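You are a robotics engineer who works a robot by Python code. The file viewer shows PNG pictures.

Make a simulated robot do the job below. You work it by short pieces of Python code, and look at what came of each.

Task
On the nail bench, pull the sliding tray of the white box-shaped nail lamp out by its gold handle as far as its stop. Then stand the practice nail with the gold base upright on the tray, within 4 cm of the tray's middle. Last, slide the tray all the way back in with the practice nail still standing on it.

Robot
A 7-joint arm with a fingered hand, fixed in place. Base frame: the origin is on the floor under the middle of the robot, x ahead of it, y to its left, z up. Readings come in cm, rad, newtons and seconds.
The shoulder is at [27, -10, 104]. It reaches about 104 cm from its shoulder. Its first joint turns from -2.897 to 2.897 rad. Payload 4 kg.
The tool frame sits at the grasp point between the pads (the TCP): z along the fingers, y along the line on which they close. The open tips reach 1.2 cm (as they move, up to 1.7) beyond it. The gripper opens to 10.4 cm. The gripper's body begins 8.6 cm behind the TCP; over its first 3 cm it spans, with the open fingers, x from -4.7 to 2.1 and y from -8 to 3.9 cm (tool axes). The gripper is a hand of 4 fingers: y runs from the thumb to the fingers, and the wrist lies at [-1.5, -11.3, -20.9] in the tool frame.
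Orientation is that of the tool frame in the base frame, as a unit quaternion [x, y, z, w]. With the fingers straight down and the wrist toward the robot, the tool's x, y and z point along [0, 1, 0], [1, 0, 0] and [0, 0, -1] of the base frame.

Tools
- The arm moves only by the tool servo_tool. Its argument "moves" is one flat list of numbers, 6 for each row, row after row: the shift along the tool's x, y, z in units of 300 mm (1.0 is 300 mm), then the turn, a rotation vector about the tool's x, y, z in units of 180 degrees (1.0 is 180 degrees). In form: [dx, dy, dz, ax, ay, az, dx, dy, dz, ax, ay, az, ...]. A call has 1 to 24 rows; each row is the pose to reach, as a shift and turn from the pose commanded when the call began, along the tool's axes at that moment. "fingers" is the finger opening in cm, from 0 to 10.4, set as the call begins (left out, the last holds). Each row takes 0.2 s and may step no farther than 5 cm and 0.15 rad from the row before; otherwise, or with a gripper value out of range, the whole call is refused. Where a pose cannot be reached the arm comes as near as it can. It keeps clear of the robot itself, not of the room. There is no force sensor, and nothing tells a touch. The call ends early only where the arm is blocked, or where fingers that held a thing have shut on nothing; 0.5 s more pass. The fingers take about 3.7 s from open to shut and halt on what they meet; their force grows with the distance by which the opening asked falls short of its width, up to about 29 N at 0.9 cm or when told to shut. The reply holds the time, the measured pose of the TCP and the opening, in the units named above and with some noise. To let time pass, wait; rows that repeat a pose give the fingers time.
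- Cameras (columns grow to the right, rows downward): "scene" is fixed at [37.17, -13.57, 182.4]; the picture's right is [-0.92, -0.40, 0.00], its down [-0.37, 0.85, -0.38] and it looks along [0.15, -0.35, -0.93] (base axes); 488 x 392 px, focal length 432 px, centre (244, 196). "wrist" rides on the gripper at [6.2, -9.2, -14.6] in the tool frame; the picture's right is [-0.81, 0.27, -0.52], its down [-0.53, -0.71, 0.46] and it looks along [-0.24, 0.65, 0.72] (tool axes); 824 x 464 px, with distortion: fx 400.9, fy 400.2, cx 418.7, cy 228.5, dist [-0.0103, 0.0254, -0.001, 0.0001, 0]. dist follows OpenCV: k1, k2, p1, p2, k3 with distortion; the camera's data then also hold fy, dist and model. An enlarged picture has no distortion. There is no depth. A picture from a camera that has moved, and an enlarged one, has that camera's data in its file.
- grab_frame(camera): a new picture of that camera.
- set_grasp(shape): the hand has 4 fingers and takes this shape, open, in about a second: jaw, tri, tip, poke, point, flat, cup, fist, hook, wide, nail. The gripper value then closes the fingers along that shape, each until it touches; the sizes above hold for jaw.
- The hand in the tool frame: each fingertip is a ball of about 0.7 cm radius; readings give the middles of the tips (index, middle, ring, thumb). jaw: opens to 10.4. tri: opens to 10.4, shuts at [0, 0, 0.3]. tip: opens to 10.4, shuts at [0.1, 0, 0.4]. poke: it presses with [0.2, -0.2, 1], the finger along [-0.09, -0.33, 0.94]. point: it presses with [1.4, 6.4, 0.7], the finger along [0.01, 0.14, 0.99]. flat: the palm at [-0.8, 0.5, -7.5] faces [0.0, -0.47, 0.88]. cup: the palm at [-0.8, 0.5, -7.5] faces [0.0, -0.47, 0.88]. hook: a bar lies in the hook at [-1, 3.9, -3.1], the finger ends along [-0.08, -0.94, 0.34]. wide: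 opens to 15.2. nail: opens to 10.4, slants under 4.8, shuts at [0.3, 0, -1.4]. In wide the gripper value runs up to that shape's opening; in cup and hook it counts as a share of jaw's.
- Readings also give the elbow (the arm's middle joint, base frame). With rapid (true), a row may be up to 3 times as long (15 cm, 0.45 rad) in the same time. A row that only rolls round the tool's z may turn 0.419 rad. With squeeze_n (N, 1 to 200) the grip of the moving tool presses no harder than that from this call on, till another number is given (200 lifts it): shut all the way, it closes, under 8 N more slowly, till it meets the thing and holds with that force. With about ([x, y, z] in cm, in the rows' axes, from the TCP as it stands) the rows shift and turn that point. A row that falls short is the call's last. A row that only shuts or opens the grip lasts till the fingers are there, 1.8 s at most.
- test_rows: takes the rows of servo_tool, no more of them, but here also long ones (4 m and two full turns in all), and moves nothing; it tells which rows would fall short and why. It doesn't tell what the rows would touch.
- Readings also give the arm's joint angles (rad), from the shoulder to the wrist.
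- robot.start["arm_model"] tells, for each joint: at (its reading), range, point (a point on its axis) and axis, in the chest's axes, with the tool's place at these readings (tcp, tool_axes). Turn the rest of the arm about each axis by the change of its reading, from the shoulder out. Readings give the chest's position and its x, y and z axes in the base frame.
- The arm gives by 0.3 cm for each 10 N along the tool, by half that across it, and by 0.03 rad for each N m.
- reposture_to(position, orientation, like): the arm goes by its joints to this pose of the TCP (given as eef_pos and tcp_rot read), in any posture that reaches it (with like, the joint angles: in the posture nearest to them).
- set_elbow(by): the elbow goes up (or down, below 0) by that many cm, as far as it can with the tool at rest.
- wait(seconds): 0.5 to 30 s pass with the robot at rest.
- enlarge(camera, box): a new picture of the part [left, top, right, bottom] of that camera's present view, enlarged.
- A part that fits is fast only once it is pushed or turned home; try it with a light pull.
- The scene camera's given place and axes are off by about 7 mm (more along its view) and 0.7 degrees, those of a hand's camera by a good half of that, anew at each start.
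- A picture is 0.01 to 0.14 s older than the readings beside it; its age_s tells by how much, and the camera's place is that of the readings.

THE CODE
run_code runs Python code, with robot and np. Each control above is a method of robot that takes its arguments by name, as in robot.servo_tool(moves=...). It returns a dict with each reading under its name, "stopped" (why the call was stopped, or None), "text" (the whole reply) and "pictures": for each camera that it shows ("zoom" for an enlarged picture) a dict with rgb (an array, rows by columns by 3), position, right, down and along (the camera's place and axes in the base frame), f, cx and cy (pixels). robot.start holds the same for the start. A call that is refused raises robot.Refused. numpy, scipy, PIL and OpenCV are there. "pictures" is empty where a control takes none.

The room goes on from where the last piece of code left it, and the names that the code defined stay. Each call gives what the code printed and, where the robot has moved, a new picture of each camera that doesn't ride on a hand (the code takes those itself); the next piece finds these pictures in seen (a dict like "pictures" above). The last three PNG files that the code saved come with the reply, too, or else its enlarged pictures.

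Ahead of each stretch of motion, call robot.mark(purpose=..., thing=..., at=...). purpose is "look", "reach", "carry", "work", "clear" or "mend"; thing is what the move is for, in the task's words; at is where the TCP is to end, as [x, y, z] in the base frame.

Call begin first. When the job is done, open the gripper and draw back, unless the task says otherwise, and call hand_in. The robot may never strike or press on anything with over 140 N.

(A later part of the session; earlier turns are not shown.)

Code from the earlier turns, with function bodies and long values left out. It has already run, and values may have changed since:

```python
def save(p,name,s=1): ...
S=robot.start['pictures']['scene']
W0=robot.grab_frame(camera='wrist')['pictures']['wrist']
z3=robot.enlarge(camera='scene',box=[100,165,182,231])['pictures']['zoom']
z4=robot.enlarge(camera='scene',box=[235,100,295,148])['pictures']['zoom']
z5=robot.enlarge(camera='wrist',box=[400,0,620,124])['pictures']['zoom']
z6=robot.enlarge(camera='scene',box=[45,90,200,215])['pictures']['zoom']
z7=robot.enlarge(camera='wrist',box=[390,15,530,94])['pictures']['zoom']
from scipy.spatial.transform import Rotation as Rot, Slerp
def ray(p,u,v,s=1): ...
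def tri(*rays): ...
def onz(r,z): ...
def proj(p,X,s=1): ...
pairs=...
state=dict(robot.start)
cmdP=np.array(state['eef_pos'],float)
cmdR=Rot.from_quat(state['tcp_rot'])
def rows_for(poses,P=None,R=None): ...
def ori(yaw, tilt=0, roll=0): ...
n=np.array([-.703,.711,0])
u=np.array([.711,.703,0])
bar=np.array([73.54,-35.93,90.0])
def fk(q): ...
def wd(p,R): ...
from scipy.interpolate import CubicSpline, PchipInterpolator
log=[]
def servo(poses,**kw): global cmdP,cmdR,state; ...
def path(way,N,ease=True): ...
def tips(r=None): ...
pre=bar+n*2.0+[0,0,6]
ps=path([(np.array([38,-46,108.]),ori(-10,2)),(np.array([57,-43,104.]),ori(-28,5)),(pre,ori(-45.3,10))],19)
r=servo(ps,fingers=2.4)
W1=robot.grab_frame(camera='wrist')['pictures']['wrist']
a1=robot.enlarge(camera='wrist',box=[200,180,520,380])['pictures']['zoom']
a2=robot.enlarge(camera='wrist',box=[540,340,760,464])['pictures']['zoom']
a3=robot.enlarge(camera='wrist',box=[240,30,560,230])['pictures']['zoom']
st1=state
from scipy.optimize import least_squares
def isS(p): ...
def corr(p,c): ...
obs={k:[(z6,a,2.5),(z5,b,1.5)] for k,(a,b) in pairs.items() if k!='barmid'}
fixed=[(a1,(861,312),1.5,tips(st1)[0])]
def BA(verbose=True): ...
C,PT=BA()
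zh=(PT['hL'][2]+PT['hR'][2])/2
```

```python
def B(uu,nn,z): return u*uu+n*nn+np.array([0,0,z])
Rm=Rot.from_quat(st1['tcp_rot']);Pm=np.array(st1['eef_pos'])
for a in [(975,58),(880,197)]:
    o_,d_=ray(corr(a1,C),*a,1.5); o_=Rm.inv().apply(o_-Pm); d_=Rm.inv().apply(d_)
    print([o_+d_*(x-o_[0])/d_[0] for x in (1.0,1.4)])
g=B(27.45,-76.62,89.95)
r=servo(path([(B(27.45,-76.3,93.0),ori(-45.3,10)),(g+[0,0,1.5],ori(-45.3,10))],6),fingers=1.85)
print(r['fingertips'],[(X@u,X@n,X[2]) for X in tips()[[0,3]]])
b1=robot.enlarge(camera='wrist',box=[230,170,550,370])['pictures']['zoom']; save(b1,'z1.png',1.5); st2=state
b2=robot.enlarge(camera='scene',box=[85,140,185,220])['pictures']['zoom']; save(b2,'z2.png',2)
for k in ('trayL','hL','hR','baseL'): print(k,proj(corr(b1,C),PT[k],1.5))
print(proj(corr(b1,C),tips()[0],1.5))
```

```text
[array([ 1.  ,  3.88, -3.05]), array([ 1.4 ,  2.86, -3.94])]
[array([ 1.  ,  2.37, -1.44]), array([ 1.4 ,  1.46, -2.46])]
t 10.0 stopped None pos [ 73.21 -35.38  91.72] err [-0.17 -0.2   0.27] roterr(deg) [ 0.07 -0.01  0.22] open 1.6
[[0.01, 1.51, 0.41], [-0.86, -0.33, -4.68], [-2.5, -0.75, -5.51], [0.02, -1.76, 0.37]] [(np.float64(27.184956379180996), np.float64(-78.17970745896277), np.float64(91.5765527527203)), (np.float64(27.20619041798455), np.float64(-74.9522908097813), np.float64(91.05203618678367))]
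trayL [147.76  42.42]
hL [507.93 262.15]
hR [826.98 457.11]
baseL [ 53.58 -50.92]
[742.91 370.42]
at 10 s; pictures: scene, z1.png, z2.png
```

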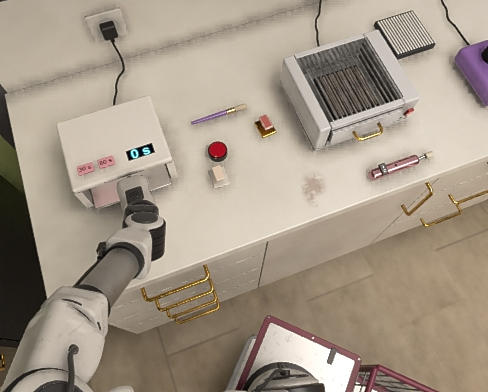

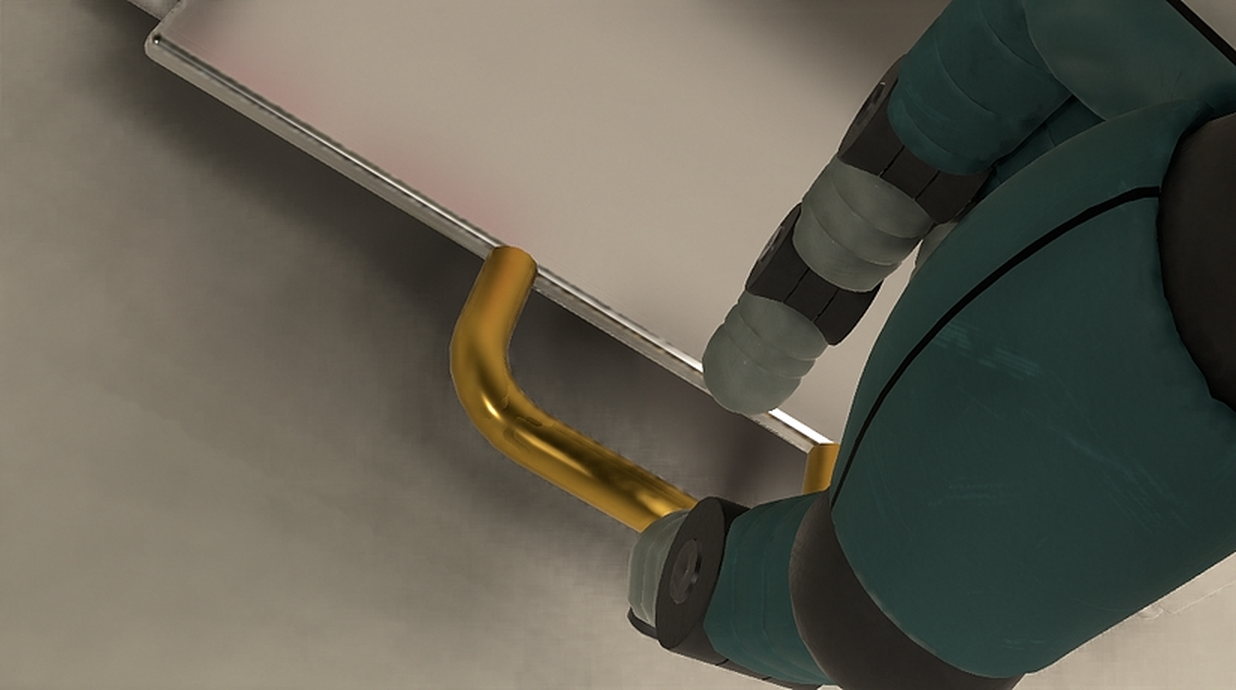

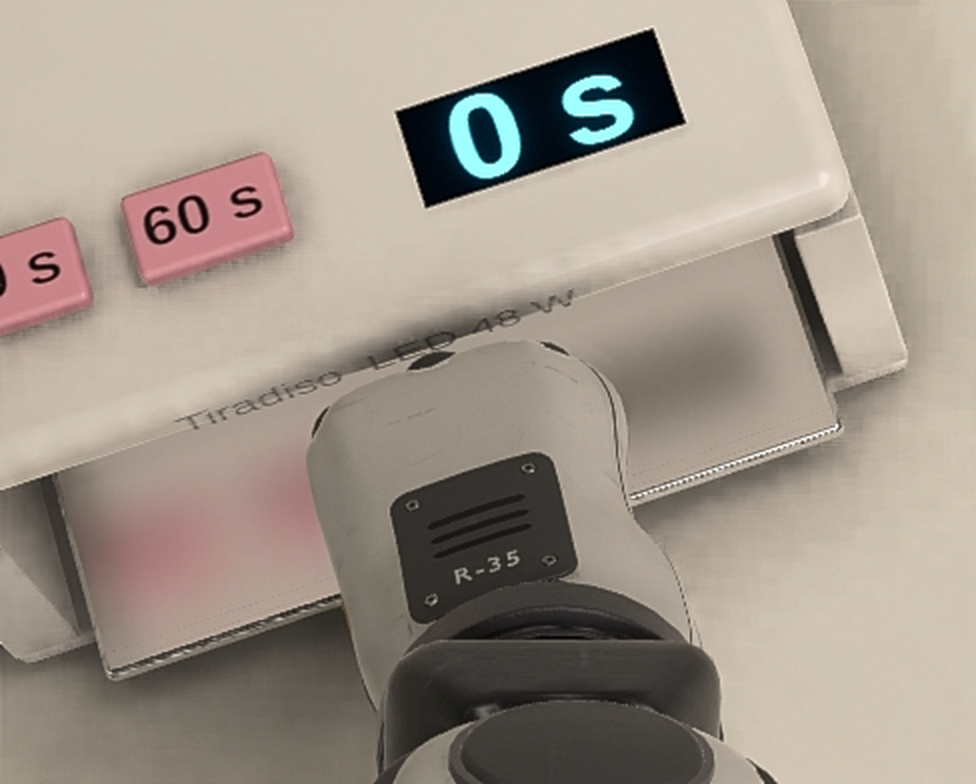

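```python
g=B(27.55,-76.7,89.78)
r=servo(path([(g,ori(-45.3,10))],3))
print([np.array((X@u,X@n,X[2])) for X in tips()[[0,3]]])
r=servo([(g,ori(-45.3,10))],fingers=0,squeeze_n=12)
print(r['fingertips'],[np.array((X@u,X@n,X[2])) for X in tips()[[0,3]]])
b3=robot.enlarge(camera='wrist',box=[230,170,550,370])['pictures']['zoom']; save(b3,'z1.png',1.5); st3=state
for k in ('trayL','hL','hR','baseL'): print(k,proj(corr(b3,C),PT[k],1.5))
```

```text
t 11.1 stopped None pos [ 73.19 -35.35  90.1 ] err [-0.32 -0.18  0.32] roterr(deg) [ 0.07 -0.01  0.22] open 1.6
[array([ 27.19, -78.14,  89.96]), array([ 27.21, -74.92,  89.43])]
t 12.4 stopped None pos [ 73.23 -35.36  90.05] err [-0.28 -0.19  0.27] roterr(deg) [ 0.07 -0.01  0.22] open 0.27
[[0.11, 0.93, 0.38], [-0.9, -0.26, -5.21], [-2.51, -0.73, -5.99], [0.04, -0.93, 0.31]] [array([ 27.32, -77.6 ,  89.84]), array([ 27.25, -75.76,  89.58])]
trayL [193.23 -15.12]
hL [568.63 220.85]
hR [898.61 428.21]
baseL [  90.76 -109.96]
at 12 s; pictures: scene, z1.png
```

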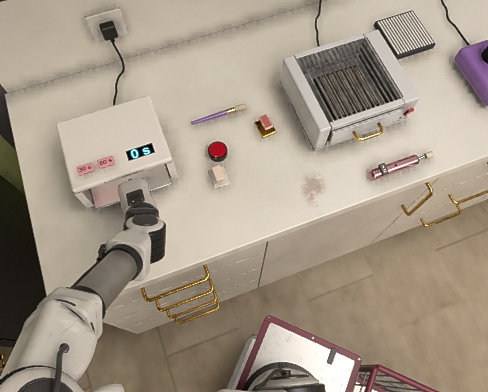

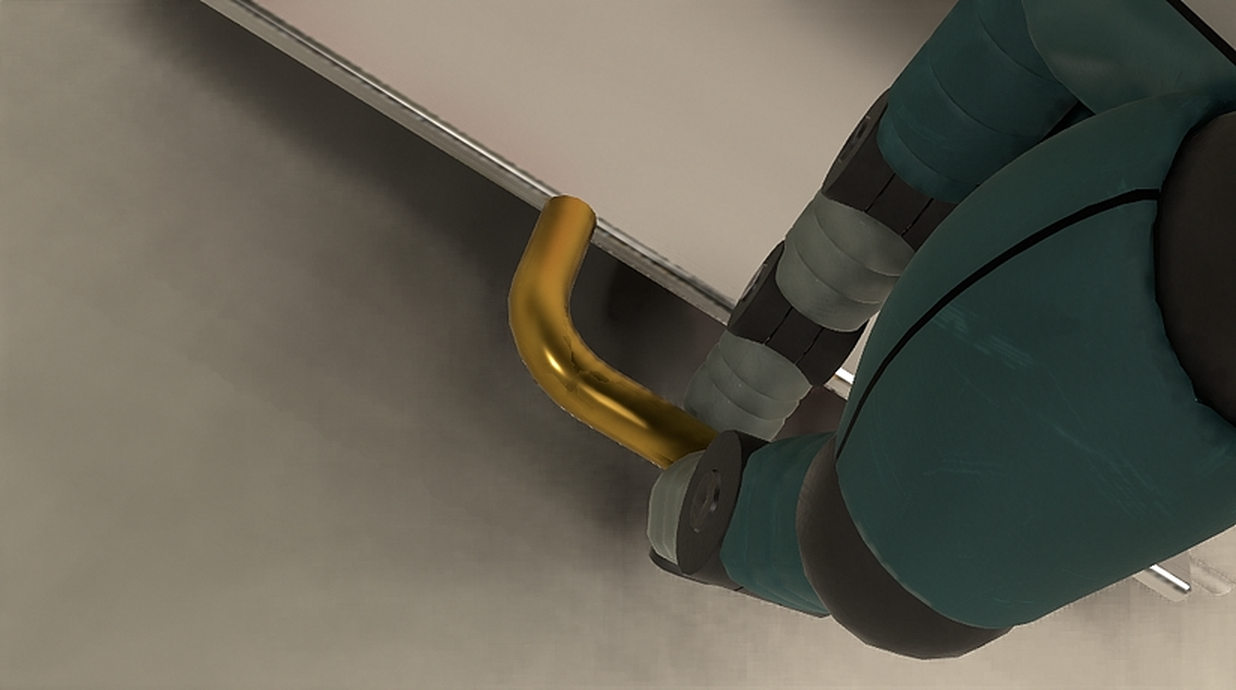

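```python
gp=g+ori(-45.3,10).apply([0,0,.35])
def pull(d):
    R=ori(-45.3,10-1.15*max(d,0)); return (gp+n*d-R.apply([0,0,.35]),R)
def ramp(a,b,N):
    t=np.arange(1,N+1)/N; t=.3*t+.7*(1-np.cos(np.pi*t))/2; return a+(b-a)*t
def rep(): print(state['fingertips'][0],state['fingertips'][3],[np.array((X@u,X@n,X[2])) for X in tips()[[0,3]]],state['joint angles'])
print(robot.test_rows(moves=rows_for([pull(d) for d in range(1,17)]))['text'])
robot.mark(purpose='work',thing='sliding tray of the nail lamp, by its gold handle',at=[float(x) for x in pull(12)[0]])
r=servo([pull(d) for d in ramp(0,8,10)]);rep()
W2=robot.grab_frame(camera='wrist')['pictures']['wrist']; save(W2,'w.png',1.5)
c2=robot.enlarge(camera='scene',box=[45,90,245,250])['pictures']['zoom']; save(c2,'z2.png',2)
```

```text
every row is in reach
fingertips at the last pose, as now bent (base frame): [[62.9, -24.5, 89.3], [62.0, -24.9, 95.1], [60.6, -25.8, 95.9], [61.6, -23.3, 89.7]]
t 14.8 stopped None pos [ 67.65 -29.54  89.91] err [-0.27 -0.02  0.12] roterr(deg) [-0.01  0.16  0.14] open 0.27
[0.11, 0.93, 0.38] [0.04, -0.93, 0.31] [array([ 27.44, -69.5 ,  89.54]), array([ 27.38, -67.64,  89.59])] [-0.581, 0.517, -1.117, 2.466, 2.412, 0.276, -1.908]
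at 15 s; pictures: scene, w.png, z2.png
```

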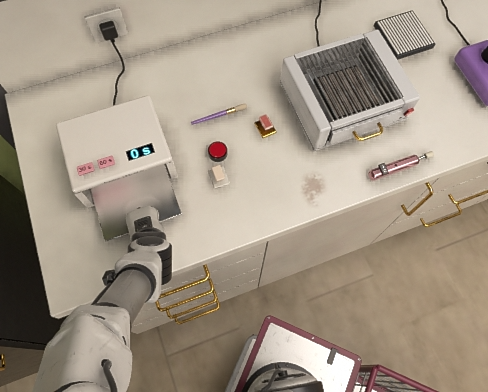

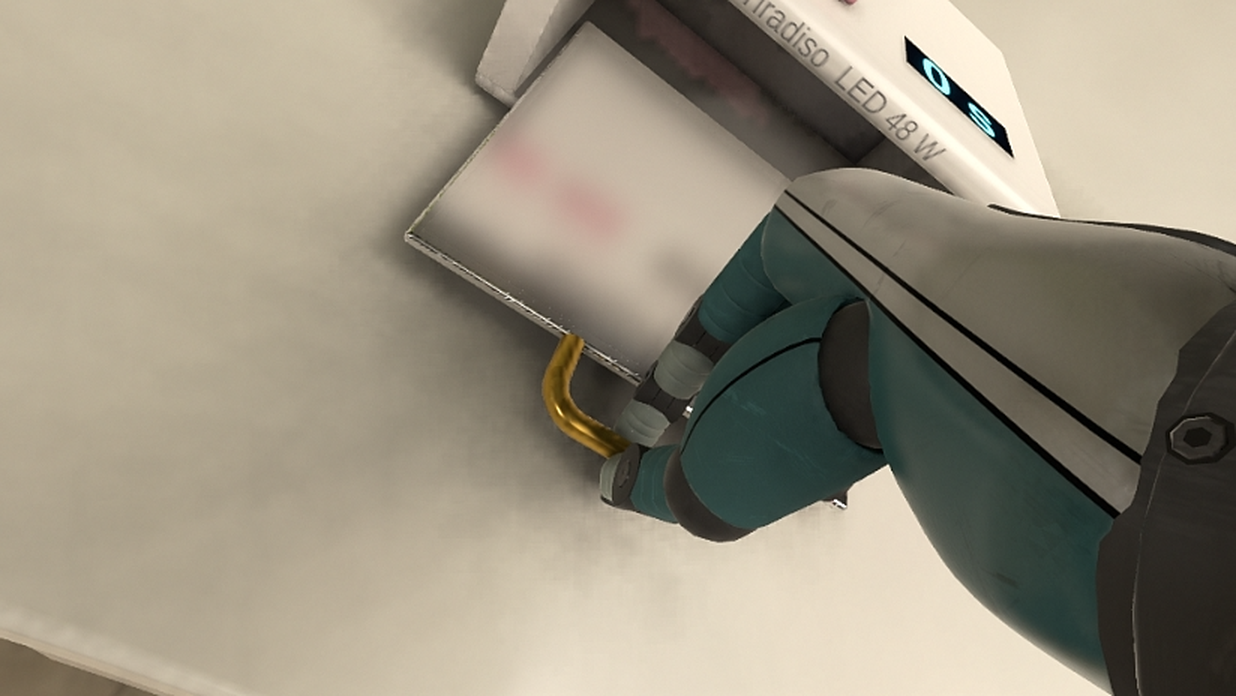

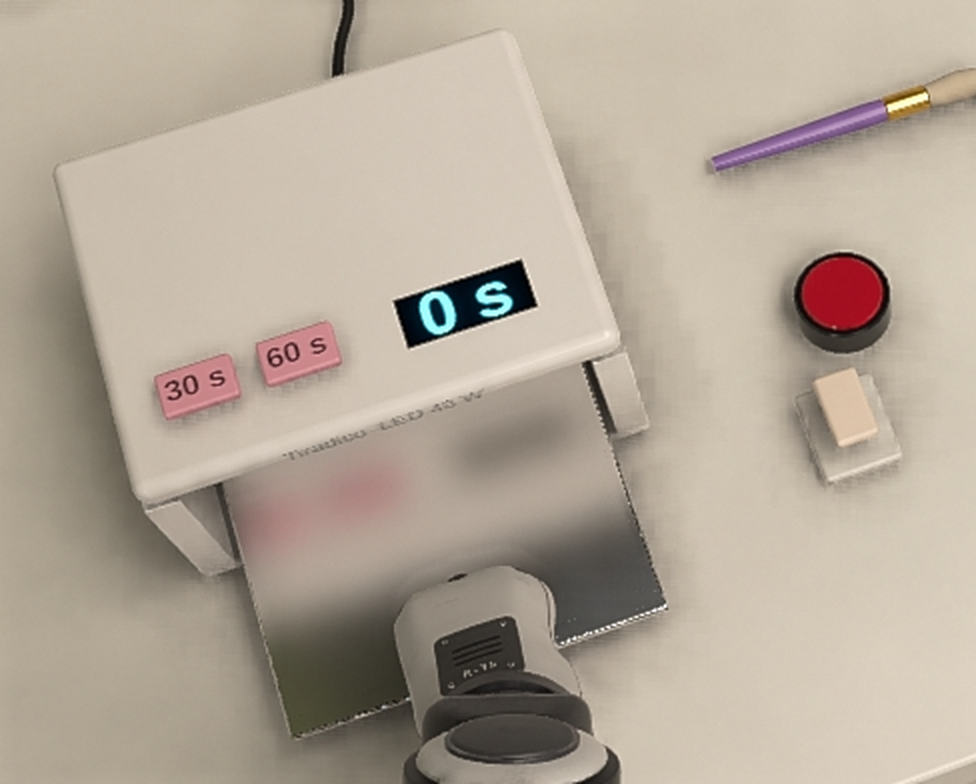

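```python
def UN(X): return np.array([X@u,X@n,X[2]])
print('tray corners',UN(onz(ray(corr(W2,C),590,22,1.5),89.7)),UN(onz(ray(corr(W2,C),408,235,1.5),89.7)),UN(onz(ray(corr(c2,C),295,737,2),89.7)),UN(onz(ray(corr(c2,C),666,607,2),89.7)))
def disp_center():
    p=robot.enlarge(camera='scene',box=[110,130,170,178])['pictures']['zoom']; im=p['rgb'].astype(int)
    m=(im[...,2]-im[...,0]>60)&(im[...,1]>150); ys,xs=np.nonzero(m)
    return UN(onz(ray(corr(p,C),xs.mean(),ys.mean()),98.6))
D0=disp_center();print(D0)
def lag(d): return (gp+n*d)@n-(tips()[0]@n+0.93)
l0=lag(8);print(l0)
d=8
while d<15:
    d+=0.8
    r=servo([pull(d-.4),pull(d)]);rep()
    D=disp_center();print(d,'lag',lag(d)-l0,'lamp',D-D0)
    if r['stopped'] or lag(d)-l0>.25 or abs(r['opening']-.27)>.15 or abs((D-D0)[1])>.12: break
W3=robot.grab_frame(camera='wrist')['pictures']['wrist']; save(W3,'w.png',1.5)
c3=robot.enlarge(camera='scene',box=[45,110,245,270])['pictures']['zoom']; save(c3,'z2.png',2)
```

```text
tray corners [ 36.35 -89.09  89.7 ] [ 36.31 -71.46  89.7 ] [ 36.24 -71.44  89.7 ] [ 18.62 -71.48  89.7 ]
[ 22.7  -84.77  98.6 ]
-0.17595611960221902
t 15.5 stopped None pos [ 67.26 -29.03  89.95] err [-0.11 -0.08  0.16] roterr(deg) [-0.03 -0.21  0.29] open 0.23
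[0.11, 0.93, 0.38] [0.04, -0.93, 0.31] [array([ 27.52, -68.85,  89.57]), array([ 27.46, -66.99,  89.64])] [-0.595, 0.494, -1.115, 2.475, 2.402, 0.244, -1.901]
8.8 lag 0.15742068581216984 lamp [0. 0. 0.]
t 16.4 stopped None pos [ 66.7  -28.72  90.03] err [-0.11 -0.33  0.24] roterr(deg) [-0.17 -0.01  0.14] open 0.24
[0.11, 0.93, 0.38] [0.04, -0.93, 0.31] [array([ 27.34, -68.23,  89.64]), array([ 27.28, -66.38,  89.73])] [-0.599, 0.475, -1.11, 2.485, 2.391, 0.229, -1.895]
9.600000000000001 lag 0.3375214319188018 lamp [0. 0. 0.]
at 16 s; pictures: scene, w.png, z2.png
```

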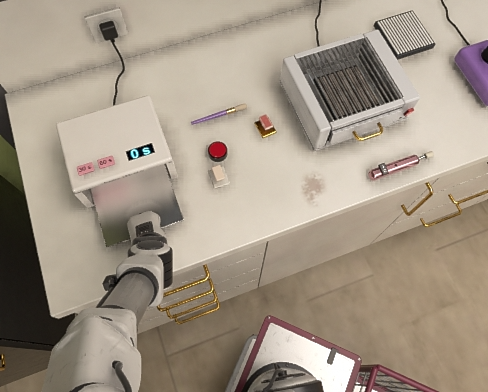

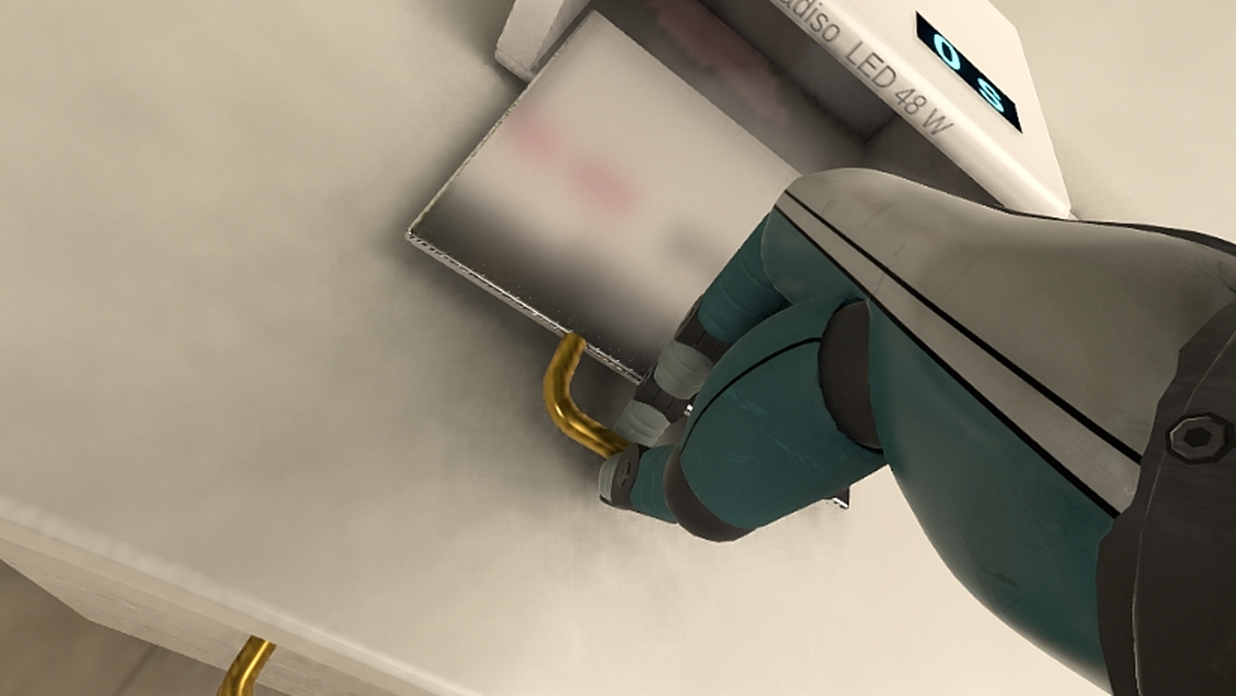

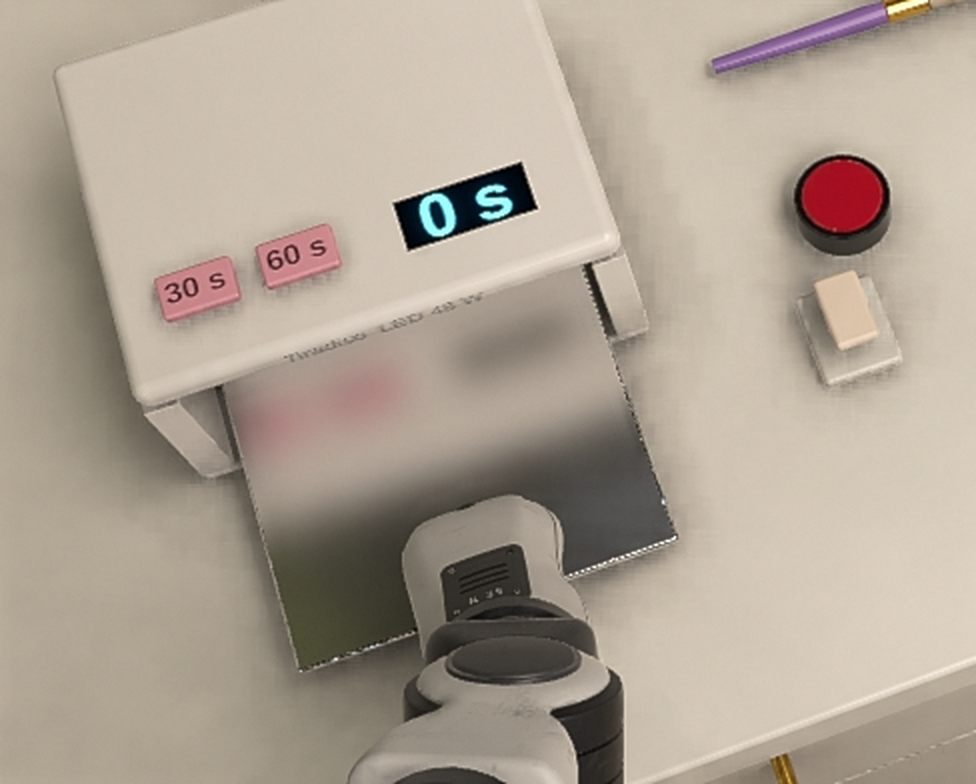

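```python
print(UN(onz(ray(corr(c3,C),301,670,2),89.7)),UN(onz(ray(corr(c3,C),677,540,2),89.7)))
prev=tips()[0]@n
while d<16:
    d+=0.9
    r=servo([pull(d-.45),pull(d)]);rep()
    D=disp_center();now=tips()[0]@n;print(round(d,1),'lag',round(lag(d),2),'step',round(now-prev,2),'lamp',D-D0);prev=now
    if r['stopped'] or lag(d)>.4 or abs(r['opening']-.27)>.15 or abs(r['fingertips'][0][1]-.93)>.08 or abs((D-D0)[1])>.12: break
W3=robot.grab_frame(camera='wrist')['pictures']['wrist']; save(W3,'w.png',1.5)
c3=robot.enlarge(camera='scene',box=[45,110,245,270])['pictures']['zoom']; save(c3,'z2.png',2)
```

```text
[ 36.33 -69.94  89.7 ] [ 18.59 -69.87  89.7 ]
t 17.1 stopped None pos [ 66.03 -28.06  90.08] err [-0.15 -0.31  0.29] roterr(deg) [-0.44 -0.06  0.29] open 0.24
[0.07, 0.81, 0.35] [0.04, -0.93, 0.31] [array([ 27.29, -67.17,  89.71]), array([ 27.27, -65.43,  89.8 ])] [-0.614, 0.452, -1.114, 2.499, 2.382, 0.209, -1.89]
10.5 lag -0.0 step 1.06 lamp [0.01 0.   0.  ]
at 17 s; pictures: scene, w.png, z2.png
```

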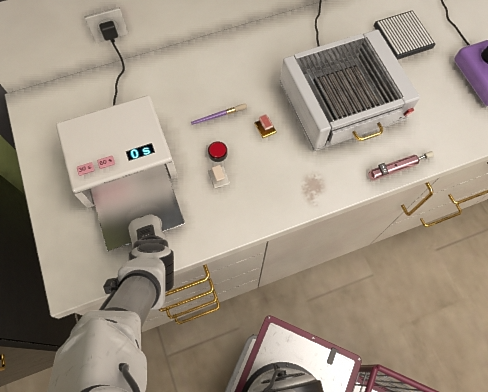

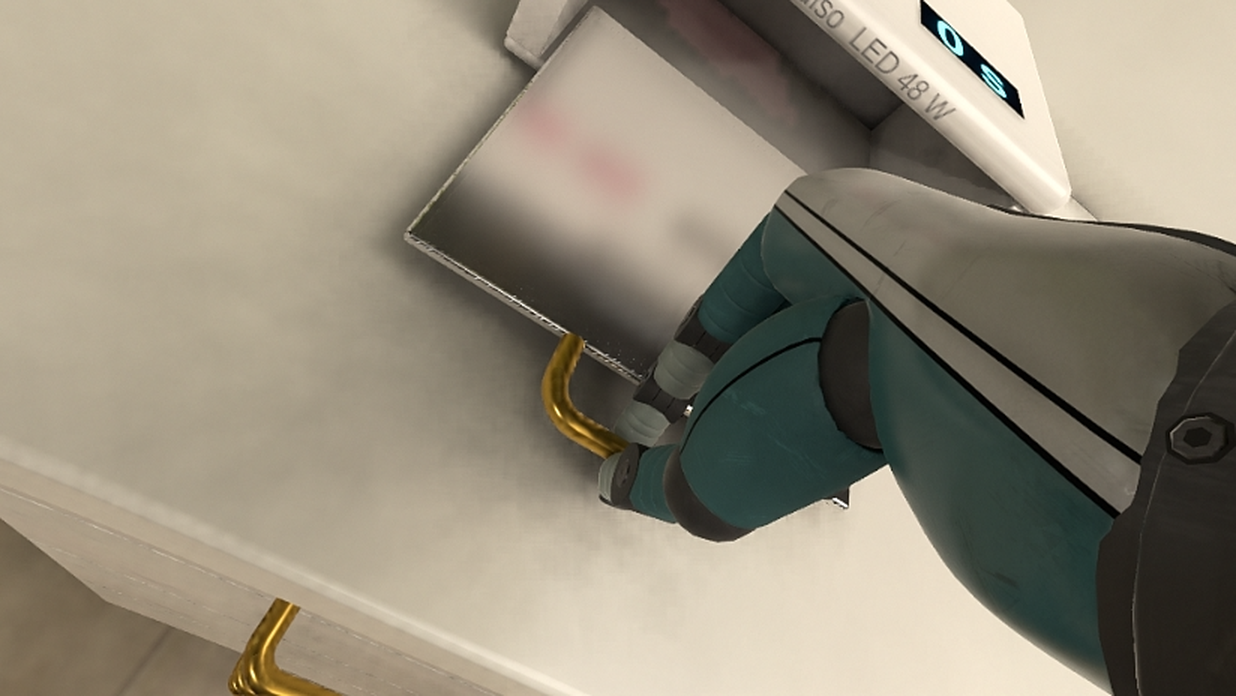

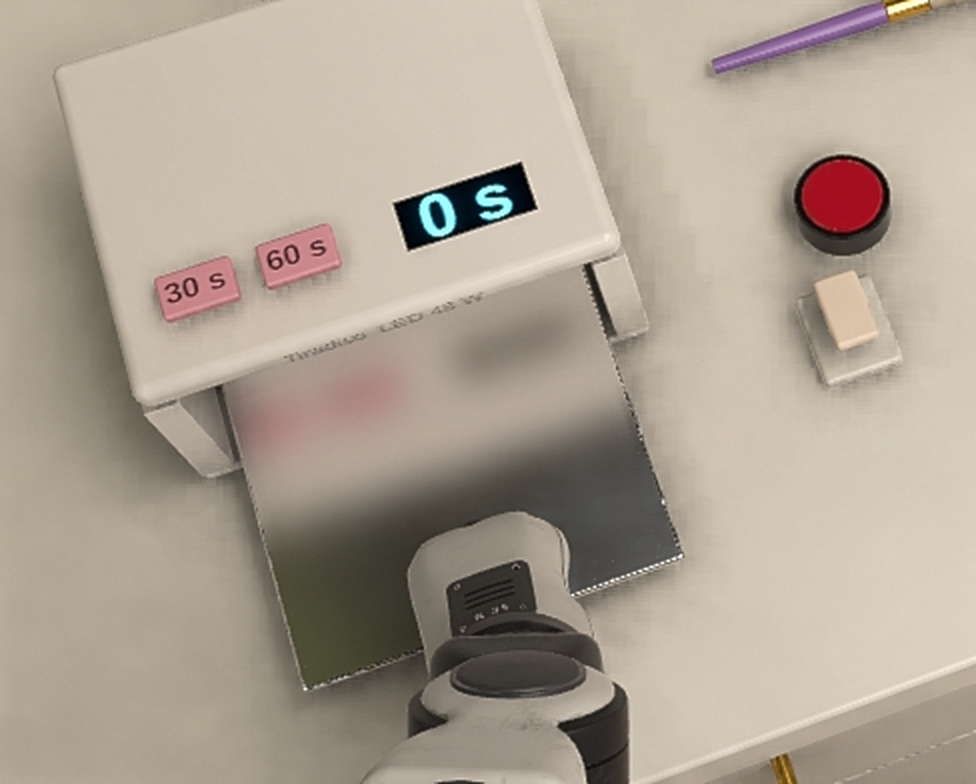

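```python
from scipy.ndimage import map_coordinates
def edge(guess):
    c=proj(corr(S,C),B(34.5,guess,89.7))
    p=robot.enlarge(camera='scene',box=[int(c[0]-40),int(c[1]-32),int(c[0]+40),int(c[1]+32)])['pictures']['zoom']
    gr=p['rgb'].astype(float).mean(2); ns=np.arange(guess-2.5,guess+2.0,.02);q=corr(p,C)
    prof=np.mean([map_coordinates(gr,np.array([proj(q,B(uu,x,89.7))[::-1] for x in ns]).T,order=1) for uu in np.arange(34,35.8,.1)],0)
    base=prof[:20].mean(); return ns[np.argmax(prof>base+.5*(prof[-10:].mean()-base))]
e0=edge(-79.5+d);print(e0)
ep=e0
while d<16:
    d+=0.9
    r=servo([pull(d-.45),pull(d)]);rep()
    D=disp_center();e=edge(-79.5+d);print(round(d,1),'lag',round(lag(d),2),'edge',round(e,2),'step',round(e-ep,2),'lamp',D-D0)
    if r['stopped'] or lag(d)>.45 or e-ep<.6 or abs(r['opening']-.27)>.25 or abs((D-D0)[1])>.12: break
    ep=e
W3=robot.grab_frame(camera='wrist')['pictures']['wrist']; save(W3,'w.png',1.5)
c3=robot.enlarge(camera='scene',box=[45,110,245,270])['pictures']['zoom']; save(c3,'z2.png',2)
```

```text
-69.0200000000005
t 17.9 stopped None pos [ 65.4  -27.22  90.08] err [-0.15 -0.1   0.3 ] roterr(deg) [ 0.02 -0.08  0.04] open 0.24
[0.07, 0.81, 0.35] [0.04, -0.93, 0.31] [array([ 27.43, -66.12,  89.69]), array([ 27.4 , -64.38,  89.82])] [-0.614, 0.421, -1.096, 2.508, 2.36, 0.176, -1.88]
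11.4 lag -0.15 edge -68.02 step 1.0 lamp [0.   0.01 0.  ]
t 18.6 stopped None pos [ 64.78 -26.73  89.94] err [-0.14 -0.25  0.16] roterr(deg) [-0.23  0.13  0.24] open 0.24
[0.07, 0.81, 0.35] [0.04, -0.93, 0.31] [array([ 27.34, -65.33,  89.54]), array([ 27.31, -63.6 ,  89.69])] [-0.625, 0.403, -1.096, 2.52, 2.354, 0.161, -1.874]
12.3 lag -0.04 edge -67.18 step 0.84 lamp [0.01 0.02 0.  ]
t 19.4 stopped None pos [ 64.3  -26.11  89.84] err [ 0.01 -0.26  0.06] roterr(deg) [-0.16 -0.15  0.25] open 0.23
[0.19, 0.86, 0.43] [-0.03, -0.88, 0.24] [array([ 27.55, -64.59,  89.34]), array([ 27.33, -62.87,  89.68])] [-0.63, 0.377, -1.082, 2.527, 2.344, 0.127, -1.864]
13.2 lag 0.11 edge -66.46 step 0.72 lamp [0.01 0.08 0.  ]
t 20.4 stopped None pos [ 63.85 -25.48  90.03] err [ 0.18 -0.27  0.25] roterr(deg) [-0.23  0.24  0.19] open 0.16
[0.26, 1.37, 0.44] [0.21, -0.4, 0.23] [array([ 27.74, -64.32,  89.45]), array([ 27.7 , -62.58,  89.84])] [-0.635, 0.353, -1.073, 2.538, 2.334, 0.106, -1.855]
14.1 lag 0.75 edge -66.06 step 0.4 lamp [-0.    0.59  0.  ]
at 21 s; pictures: scene, w.png, z2.png
```

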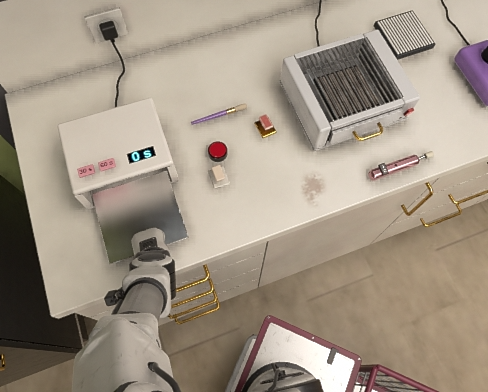

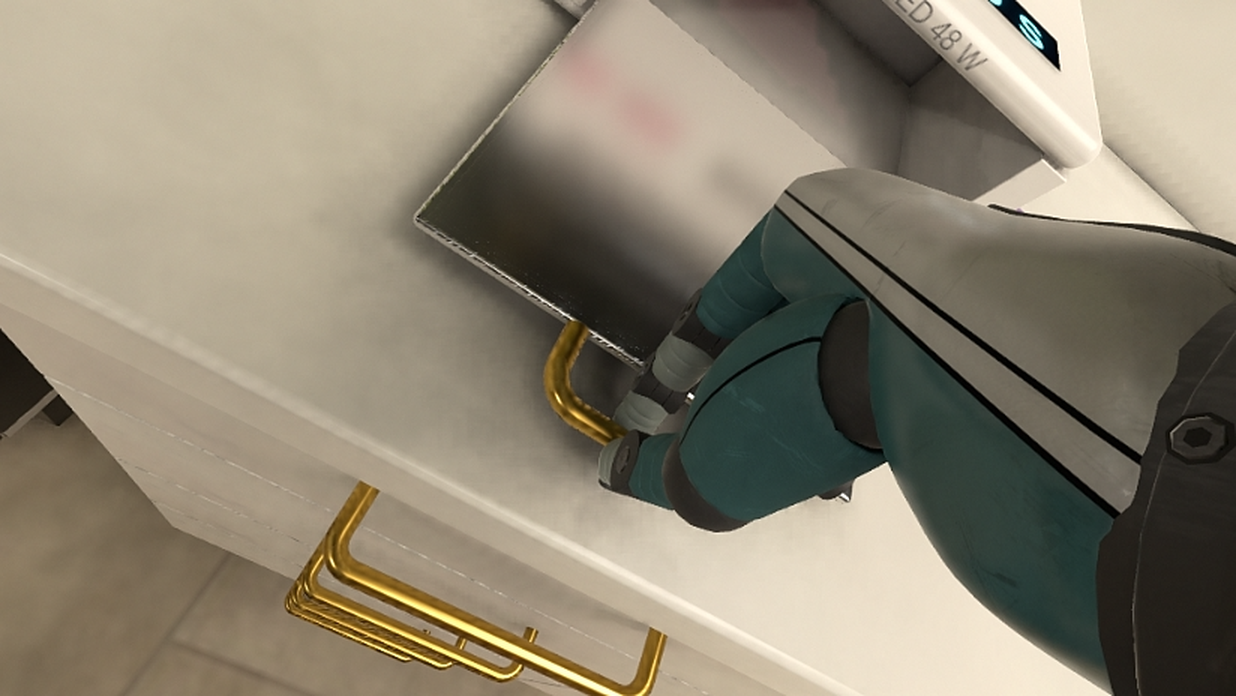

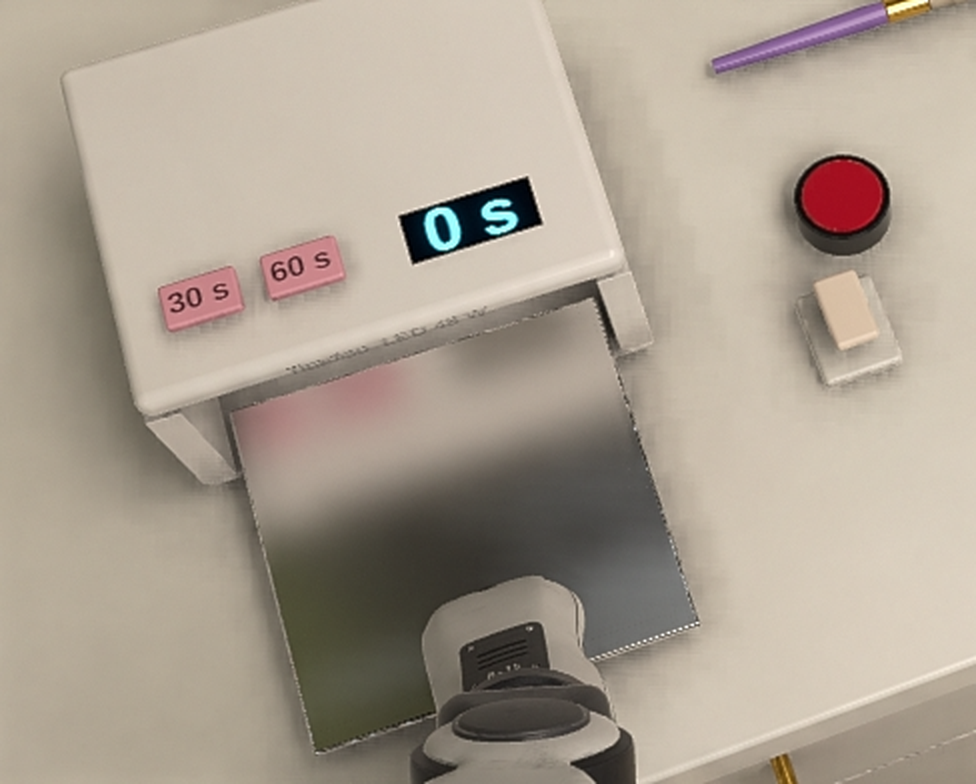

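```python
q4=corr(z4,C)
bc=np.array([onz(ray(q4,*a,2),88.7) for a in [(455,622),(677,527),(313,370),(540,277)]]);print(bc,bc.mean(0))
NB=bc.mean(0)
Rn=ori(-41.5,0); pn=np.array([NB[0],NB[1],95.5])
robot.mark(purpose='clear',thing='gold handle of the tray',at=[float(x) for x in cmdP+[0,0,3]])
r=servo([(cmdP,cmdR)],fingers=1.9);rep()
print(edge(-66.1),disp_center()-D0)
p0=cmdP.copy();R0=cmdR
r=servo([(p0+[0,0,.8],R0),(p0+[0,0,2.4],R0)]);rep()
robot.mark(purpose='reach',thing='practice nail with the gold base',at=[float(NB[0]),float(NB[1]),91.6])
ps=path([(p0+[-.5,-5,7],ori(-45,-5)),(np.array([58,-48,99.]),ori(-43,-2)),(pn,Rn)],15)
t=robot.test_rows(moves=rows_for(ps))['text'];print(t)
if t.startswith('every'):
    r=servo(ps,fingers=5.6);rep()
W4=robot.grab_frame(camera='wrist')['pictures']['wrist']; save(W4,'w.png',1.5);st4=state
d1=robot.enlarge(camera='wrist',box=[270,190,530,350])['pictures']['zoom']; save(d1,'z1.png',1.5)
c4=robot.enlarge(camera='scene',box=[45,120,245,290])['pictures']['zoom']; save(c4,'z2.png',2)
```

```text
[[ 54.5  -63.89  88.7 ]
 [ 52.06 -66.79  88.7 ]
 [ 58.23 -67.08  88.7 ]
 [ 55.69 -70.04  88.7 ]] [ 55.12 -66.95  88.7 ]
t 21.9 stopped None pos [ 63.5  -25.26  89.84] err [-0.17 -0.05  0.06] roterr(deg) [-0.04  0.07  0.2 ] open 1.91
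[0.03, 1.72, 0.41] [0.04, -1.71, 0.23] [array([ 27.42, -64.27,  89.25]), array([ 27.44, -60.88,  89.8 ])] [-0.632, 0.354, -1.07, 2.541, 2.335, 0.108, -1.855]
-66.00000000000051 [-0.02  0.69  0.  ]
t 22.7 stopped None pos [ 63.76 -25.17  92.31] err [0.09 0.04 0.13] roterr(deg) [-0.15  0.03  0.2 ] open 1.9
[0.03, 1.72, 0.41] [0.04, -1.71, 0.23] [array([ 27.66, -64.39,  91.72]), array([ 27.68, -60.99,  92.26])] [-0.67, 0.237, -1.079, 2.519, 2.297, -0.021, -1.85]
every row is in reach
fingertips at the last pose, as now bent (base frame): [[56.3, -68.1, 95.2], [54.1, -67.4, 100.3], [52.8, -68.4, 101.1], [53.7, -65.9, 95.3]]
t 27.6 stopped None pos [ 54.97 -66.96  95.75] err [-0.15 -0.01  0.25] roterr(deg) [ 0.1   0.05 -0.27] open 5.53
[-0.05, 3.45, 0.44] [-0.07, -3.58, 0.31] [array([ -7.79, -89.7 ,  95.3 ]), array([ -8.31, -82.69,  95.45])] [1.991, 0.792, 1.124, 1.834, 2.068, -0.443, -2.77]
at 28 s; pictures: scene, w.png, z1.png, z2.png
```

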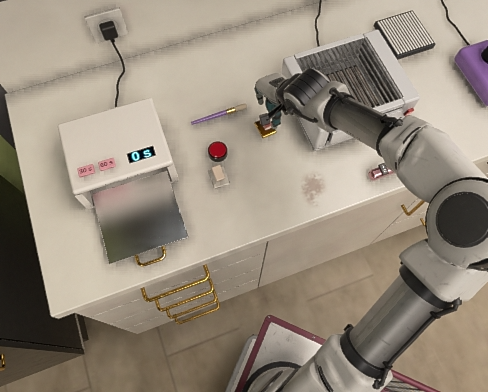

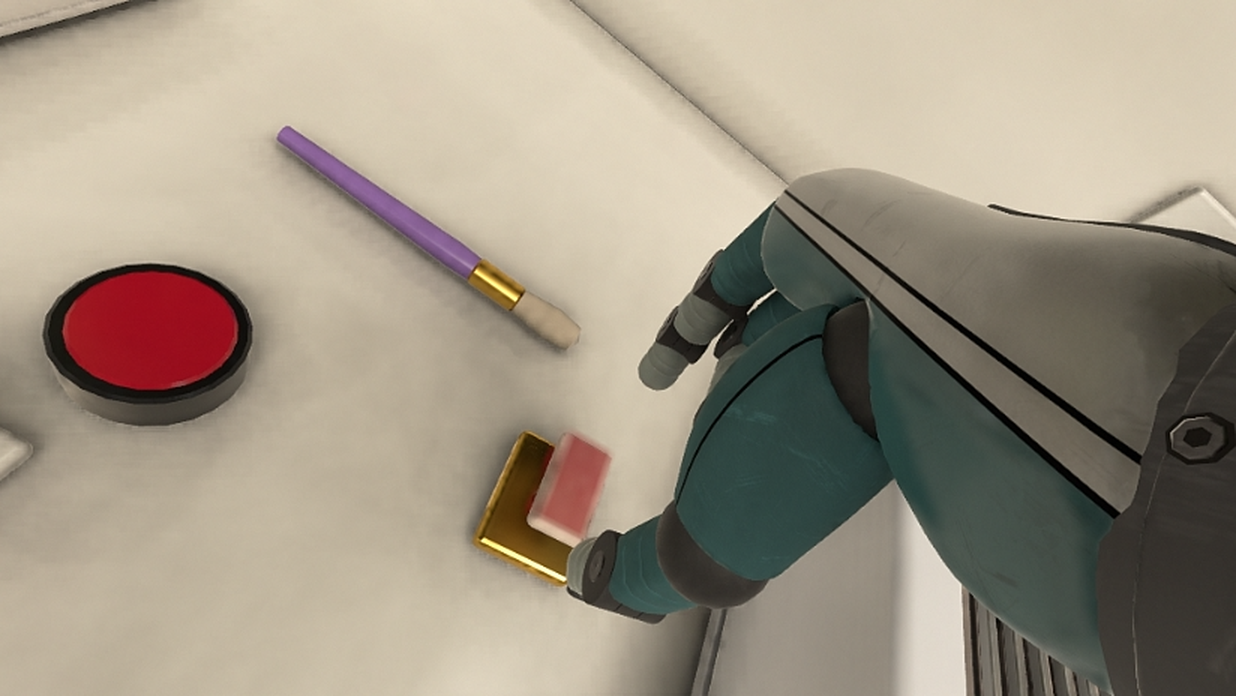

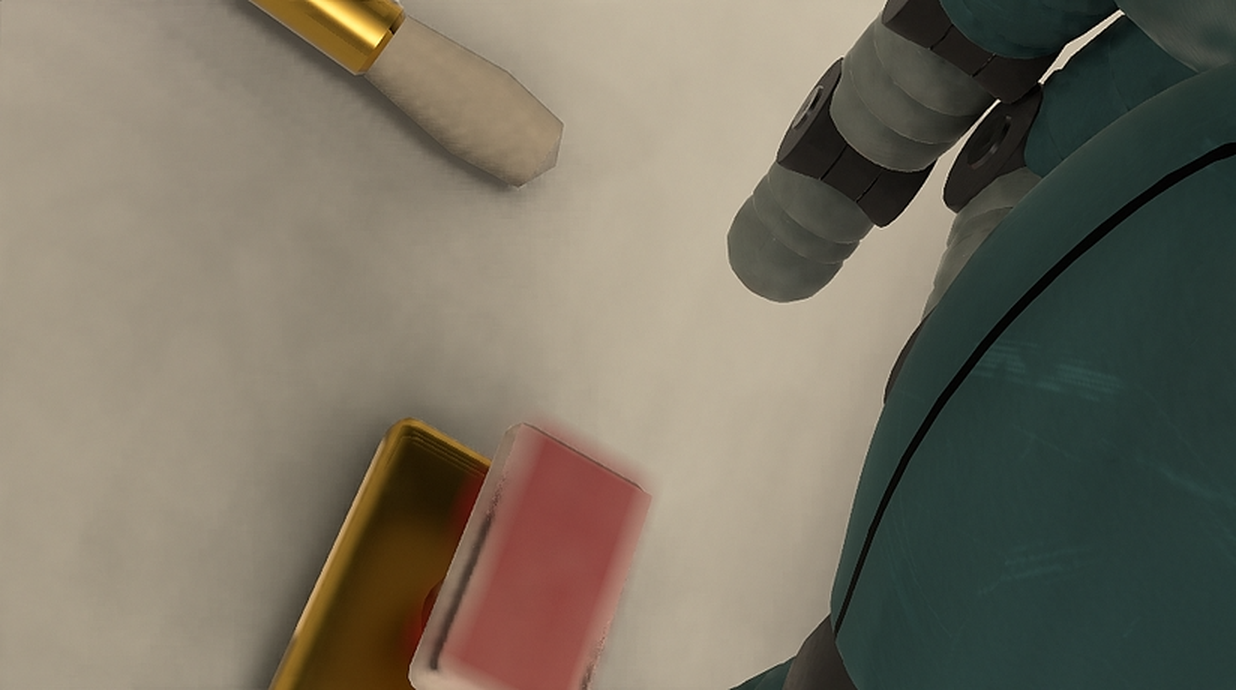

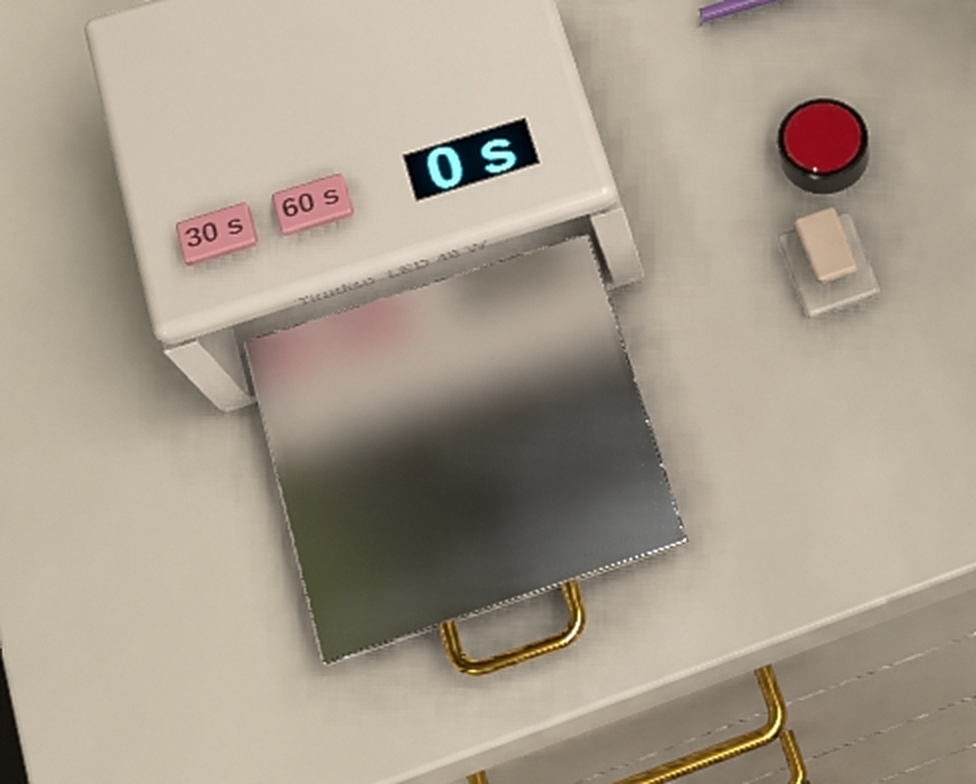

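```python
d2=robot.enlarge(camera='wrist',box=[260,275,480,400])['pictures']['zoom']; save(d2,'z1.png',1.5)
d3=robot.enlarge(camera='scene',box=[115,135,195,199])['pictures']['zoom']; save(d3,'z2.png',2)
d4=robot.enlarge(camera='scene',box=[100,205,195,281])['pictures']['zoom']; save(d4,'z3.png',2)
print(disp_center()-D0)
```

```text
[-0.02  0.69  0.  ]
at 28 s; pictures: z1.png, z2.png, z3.png
```

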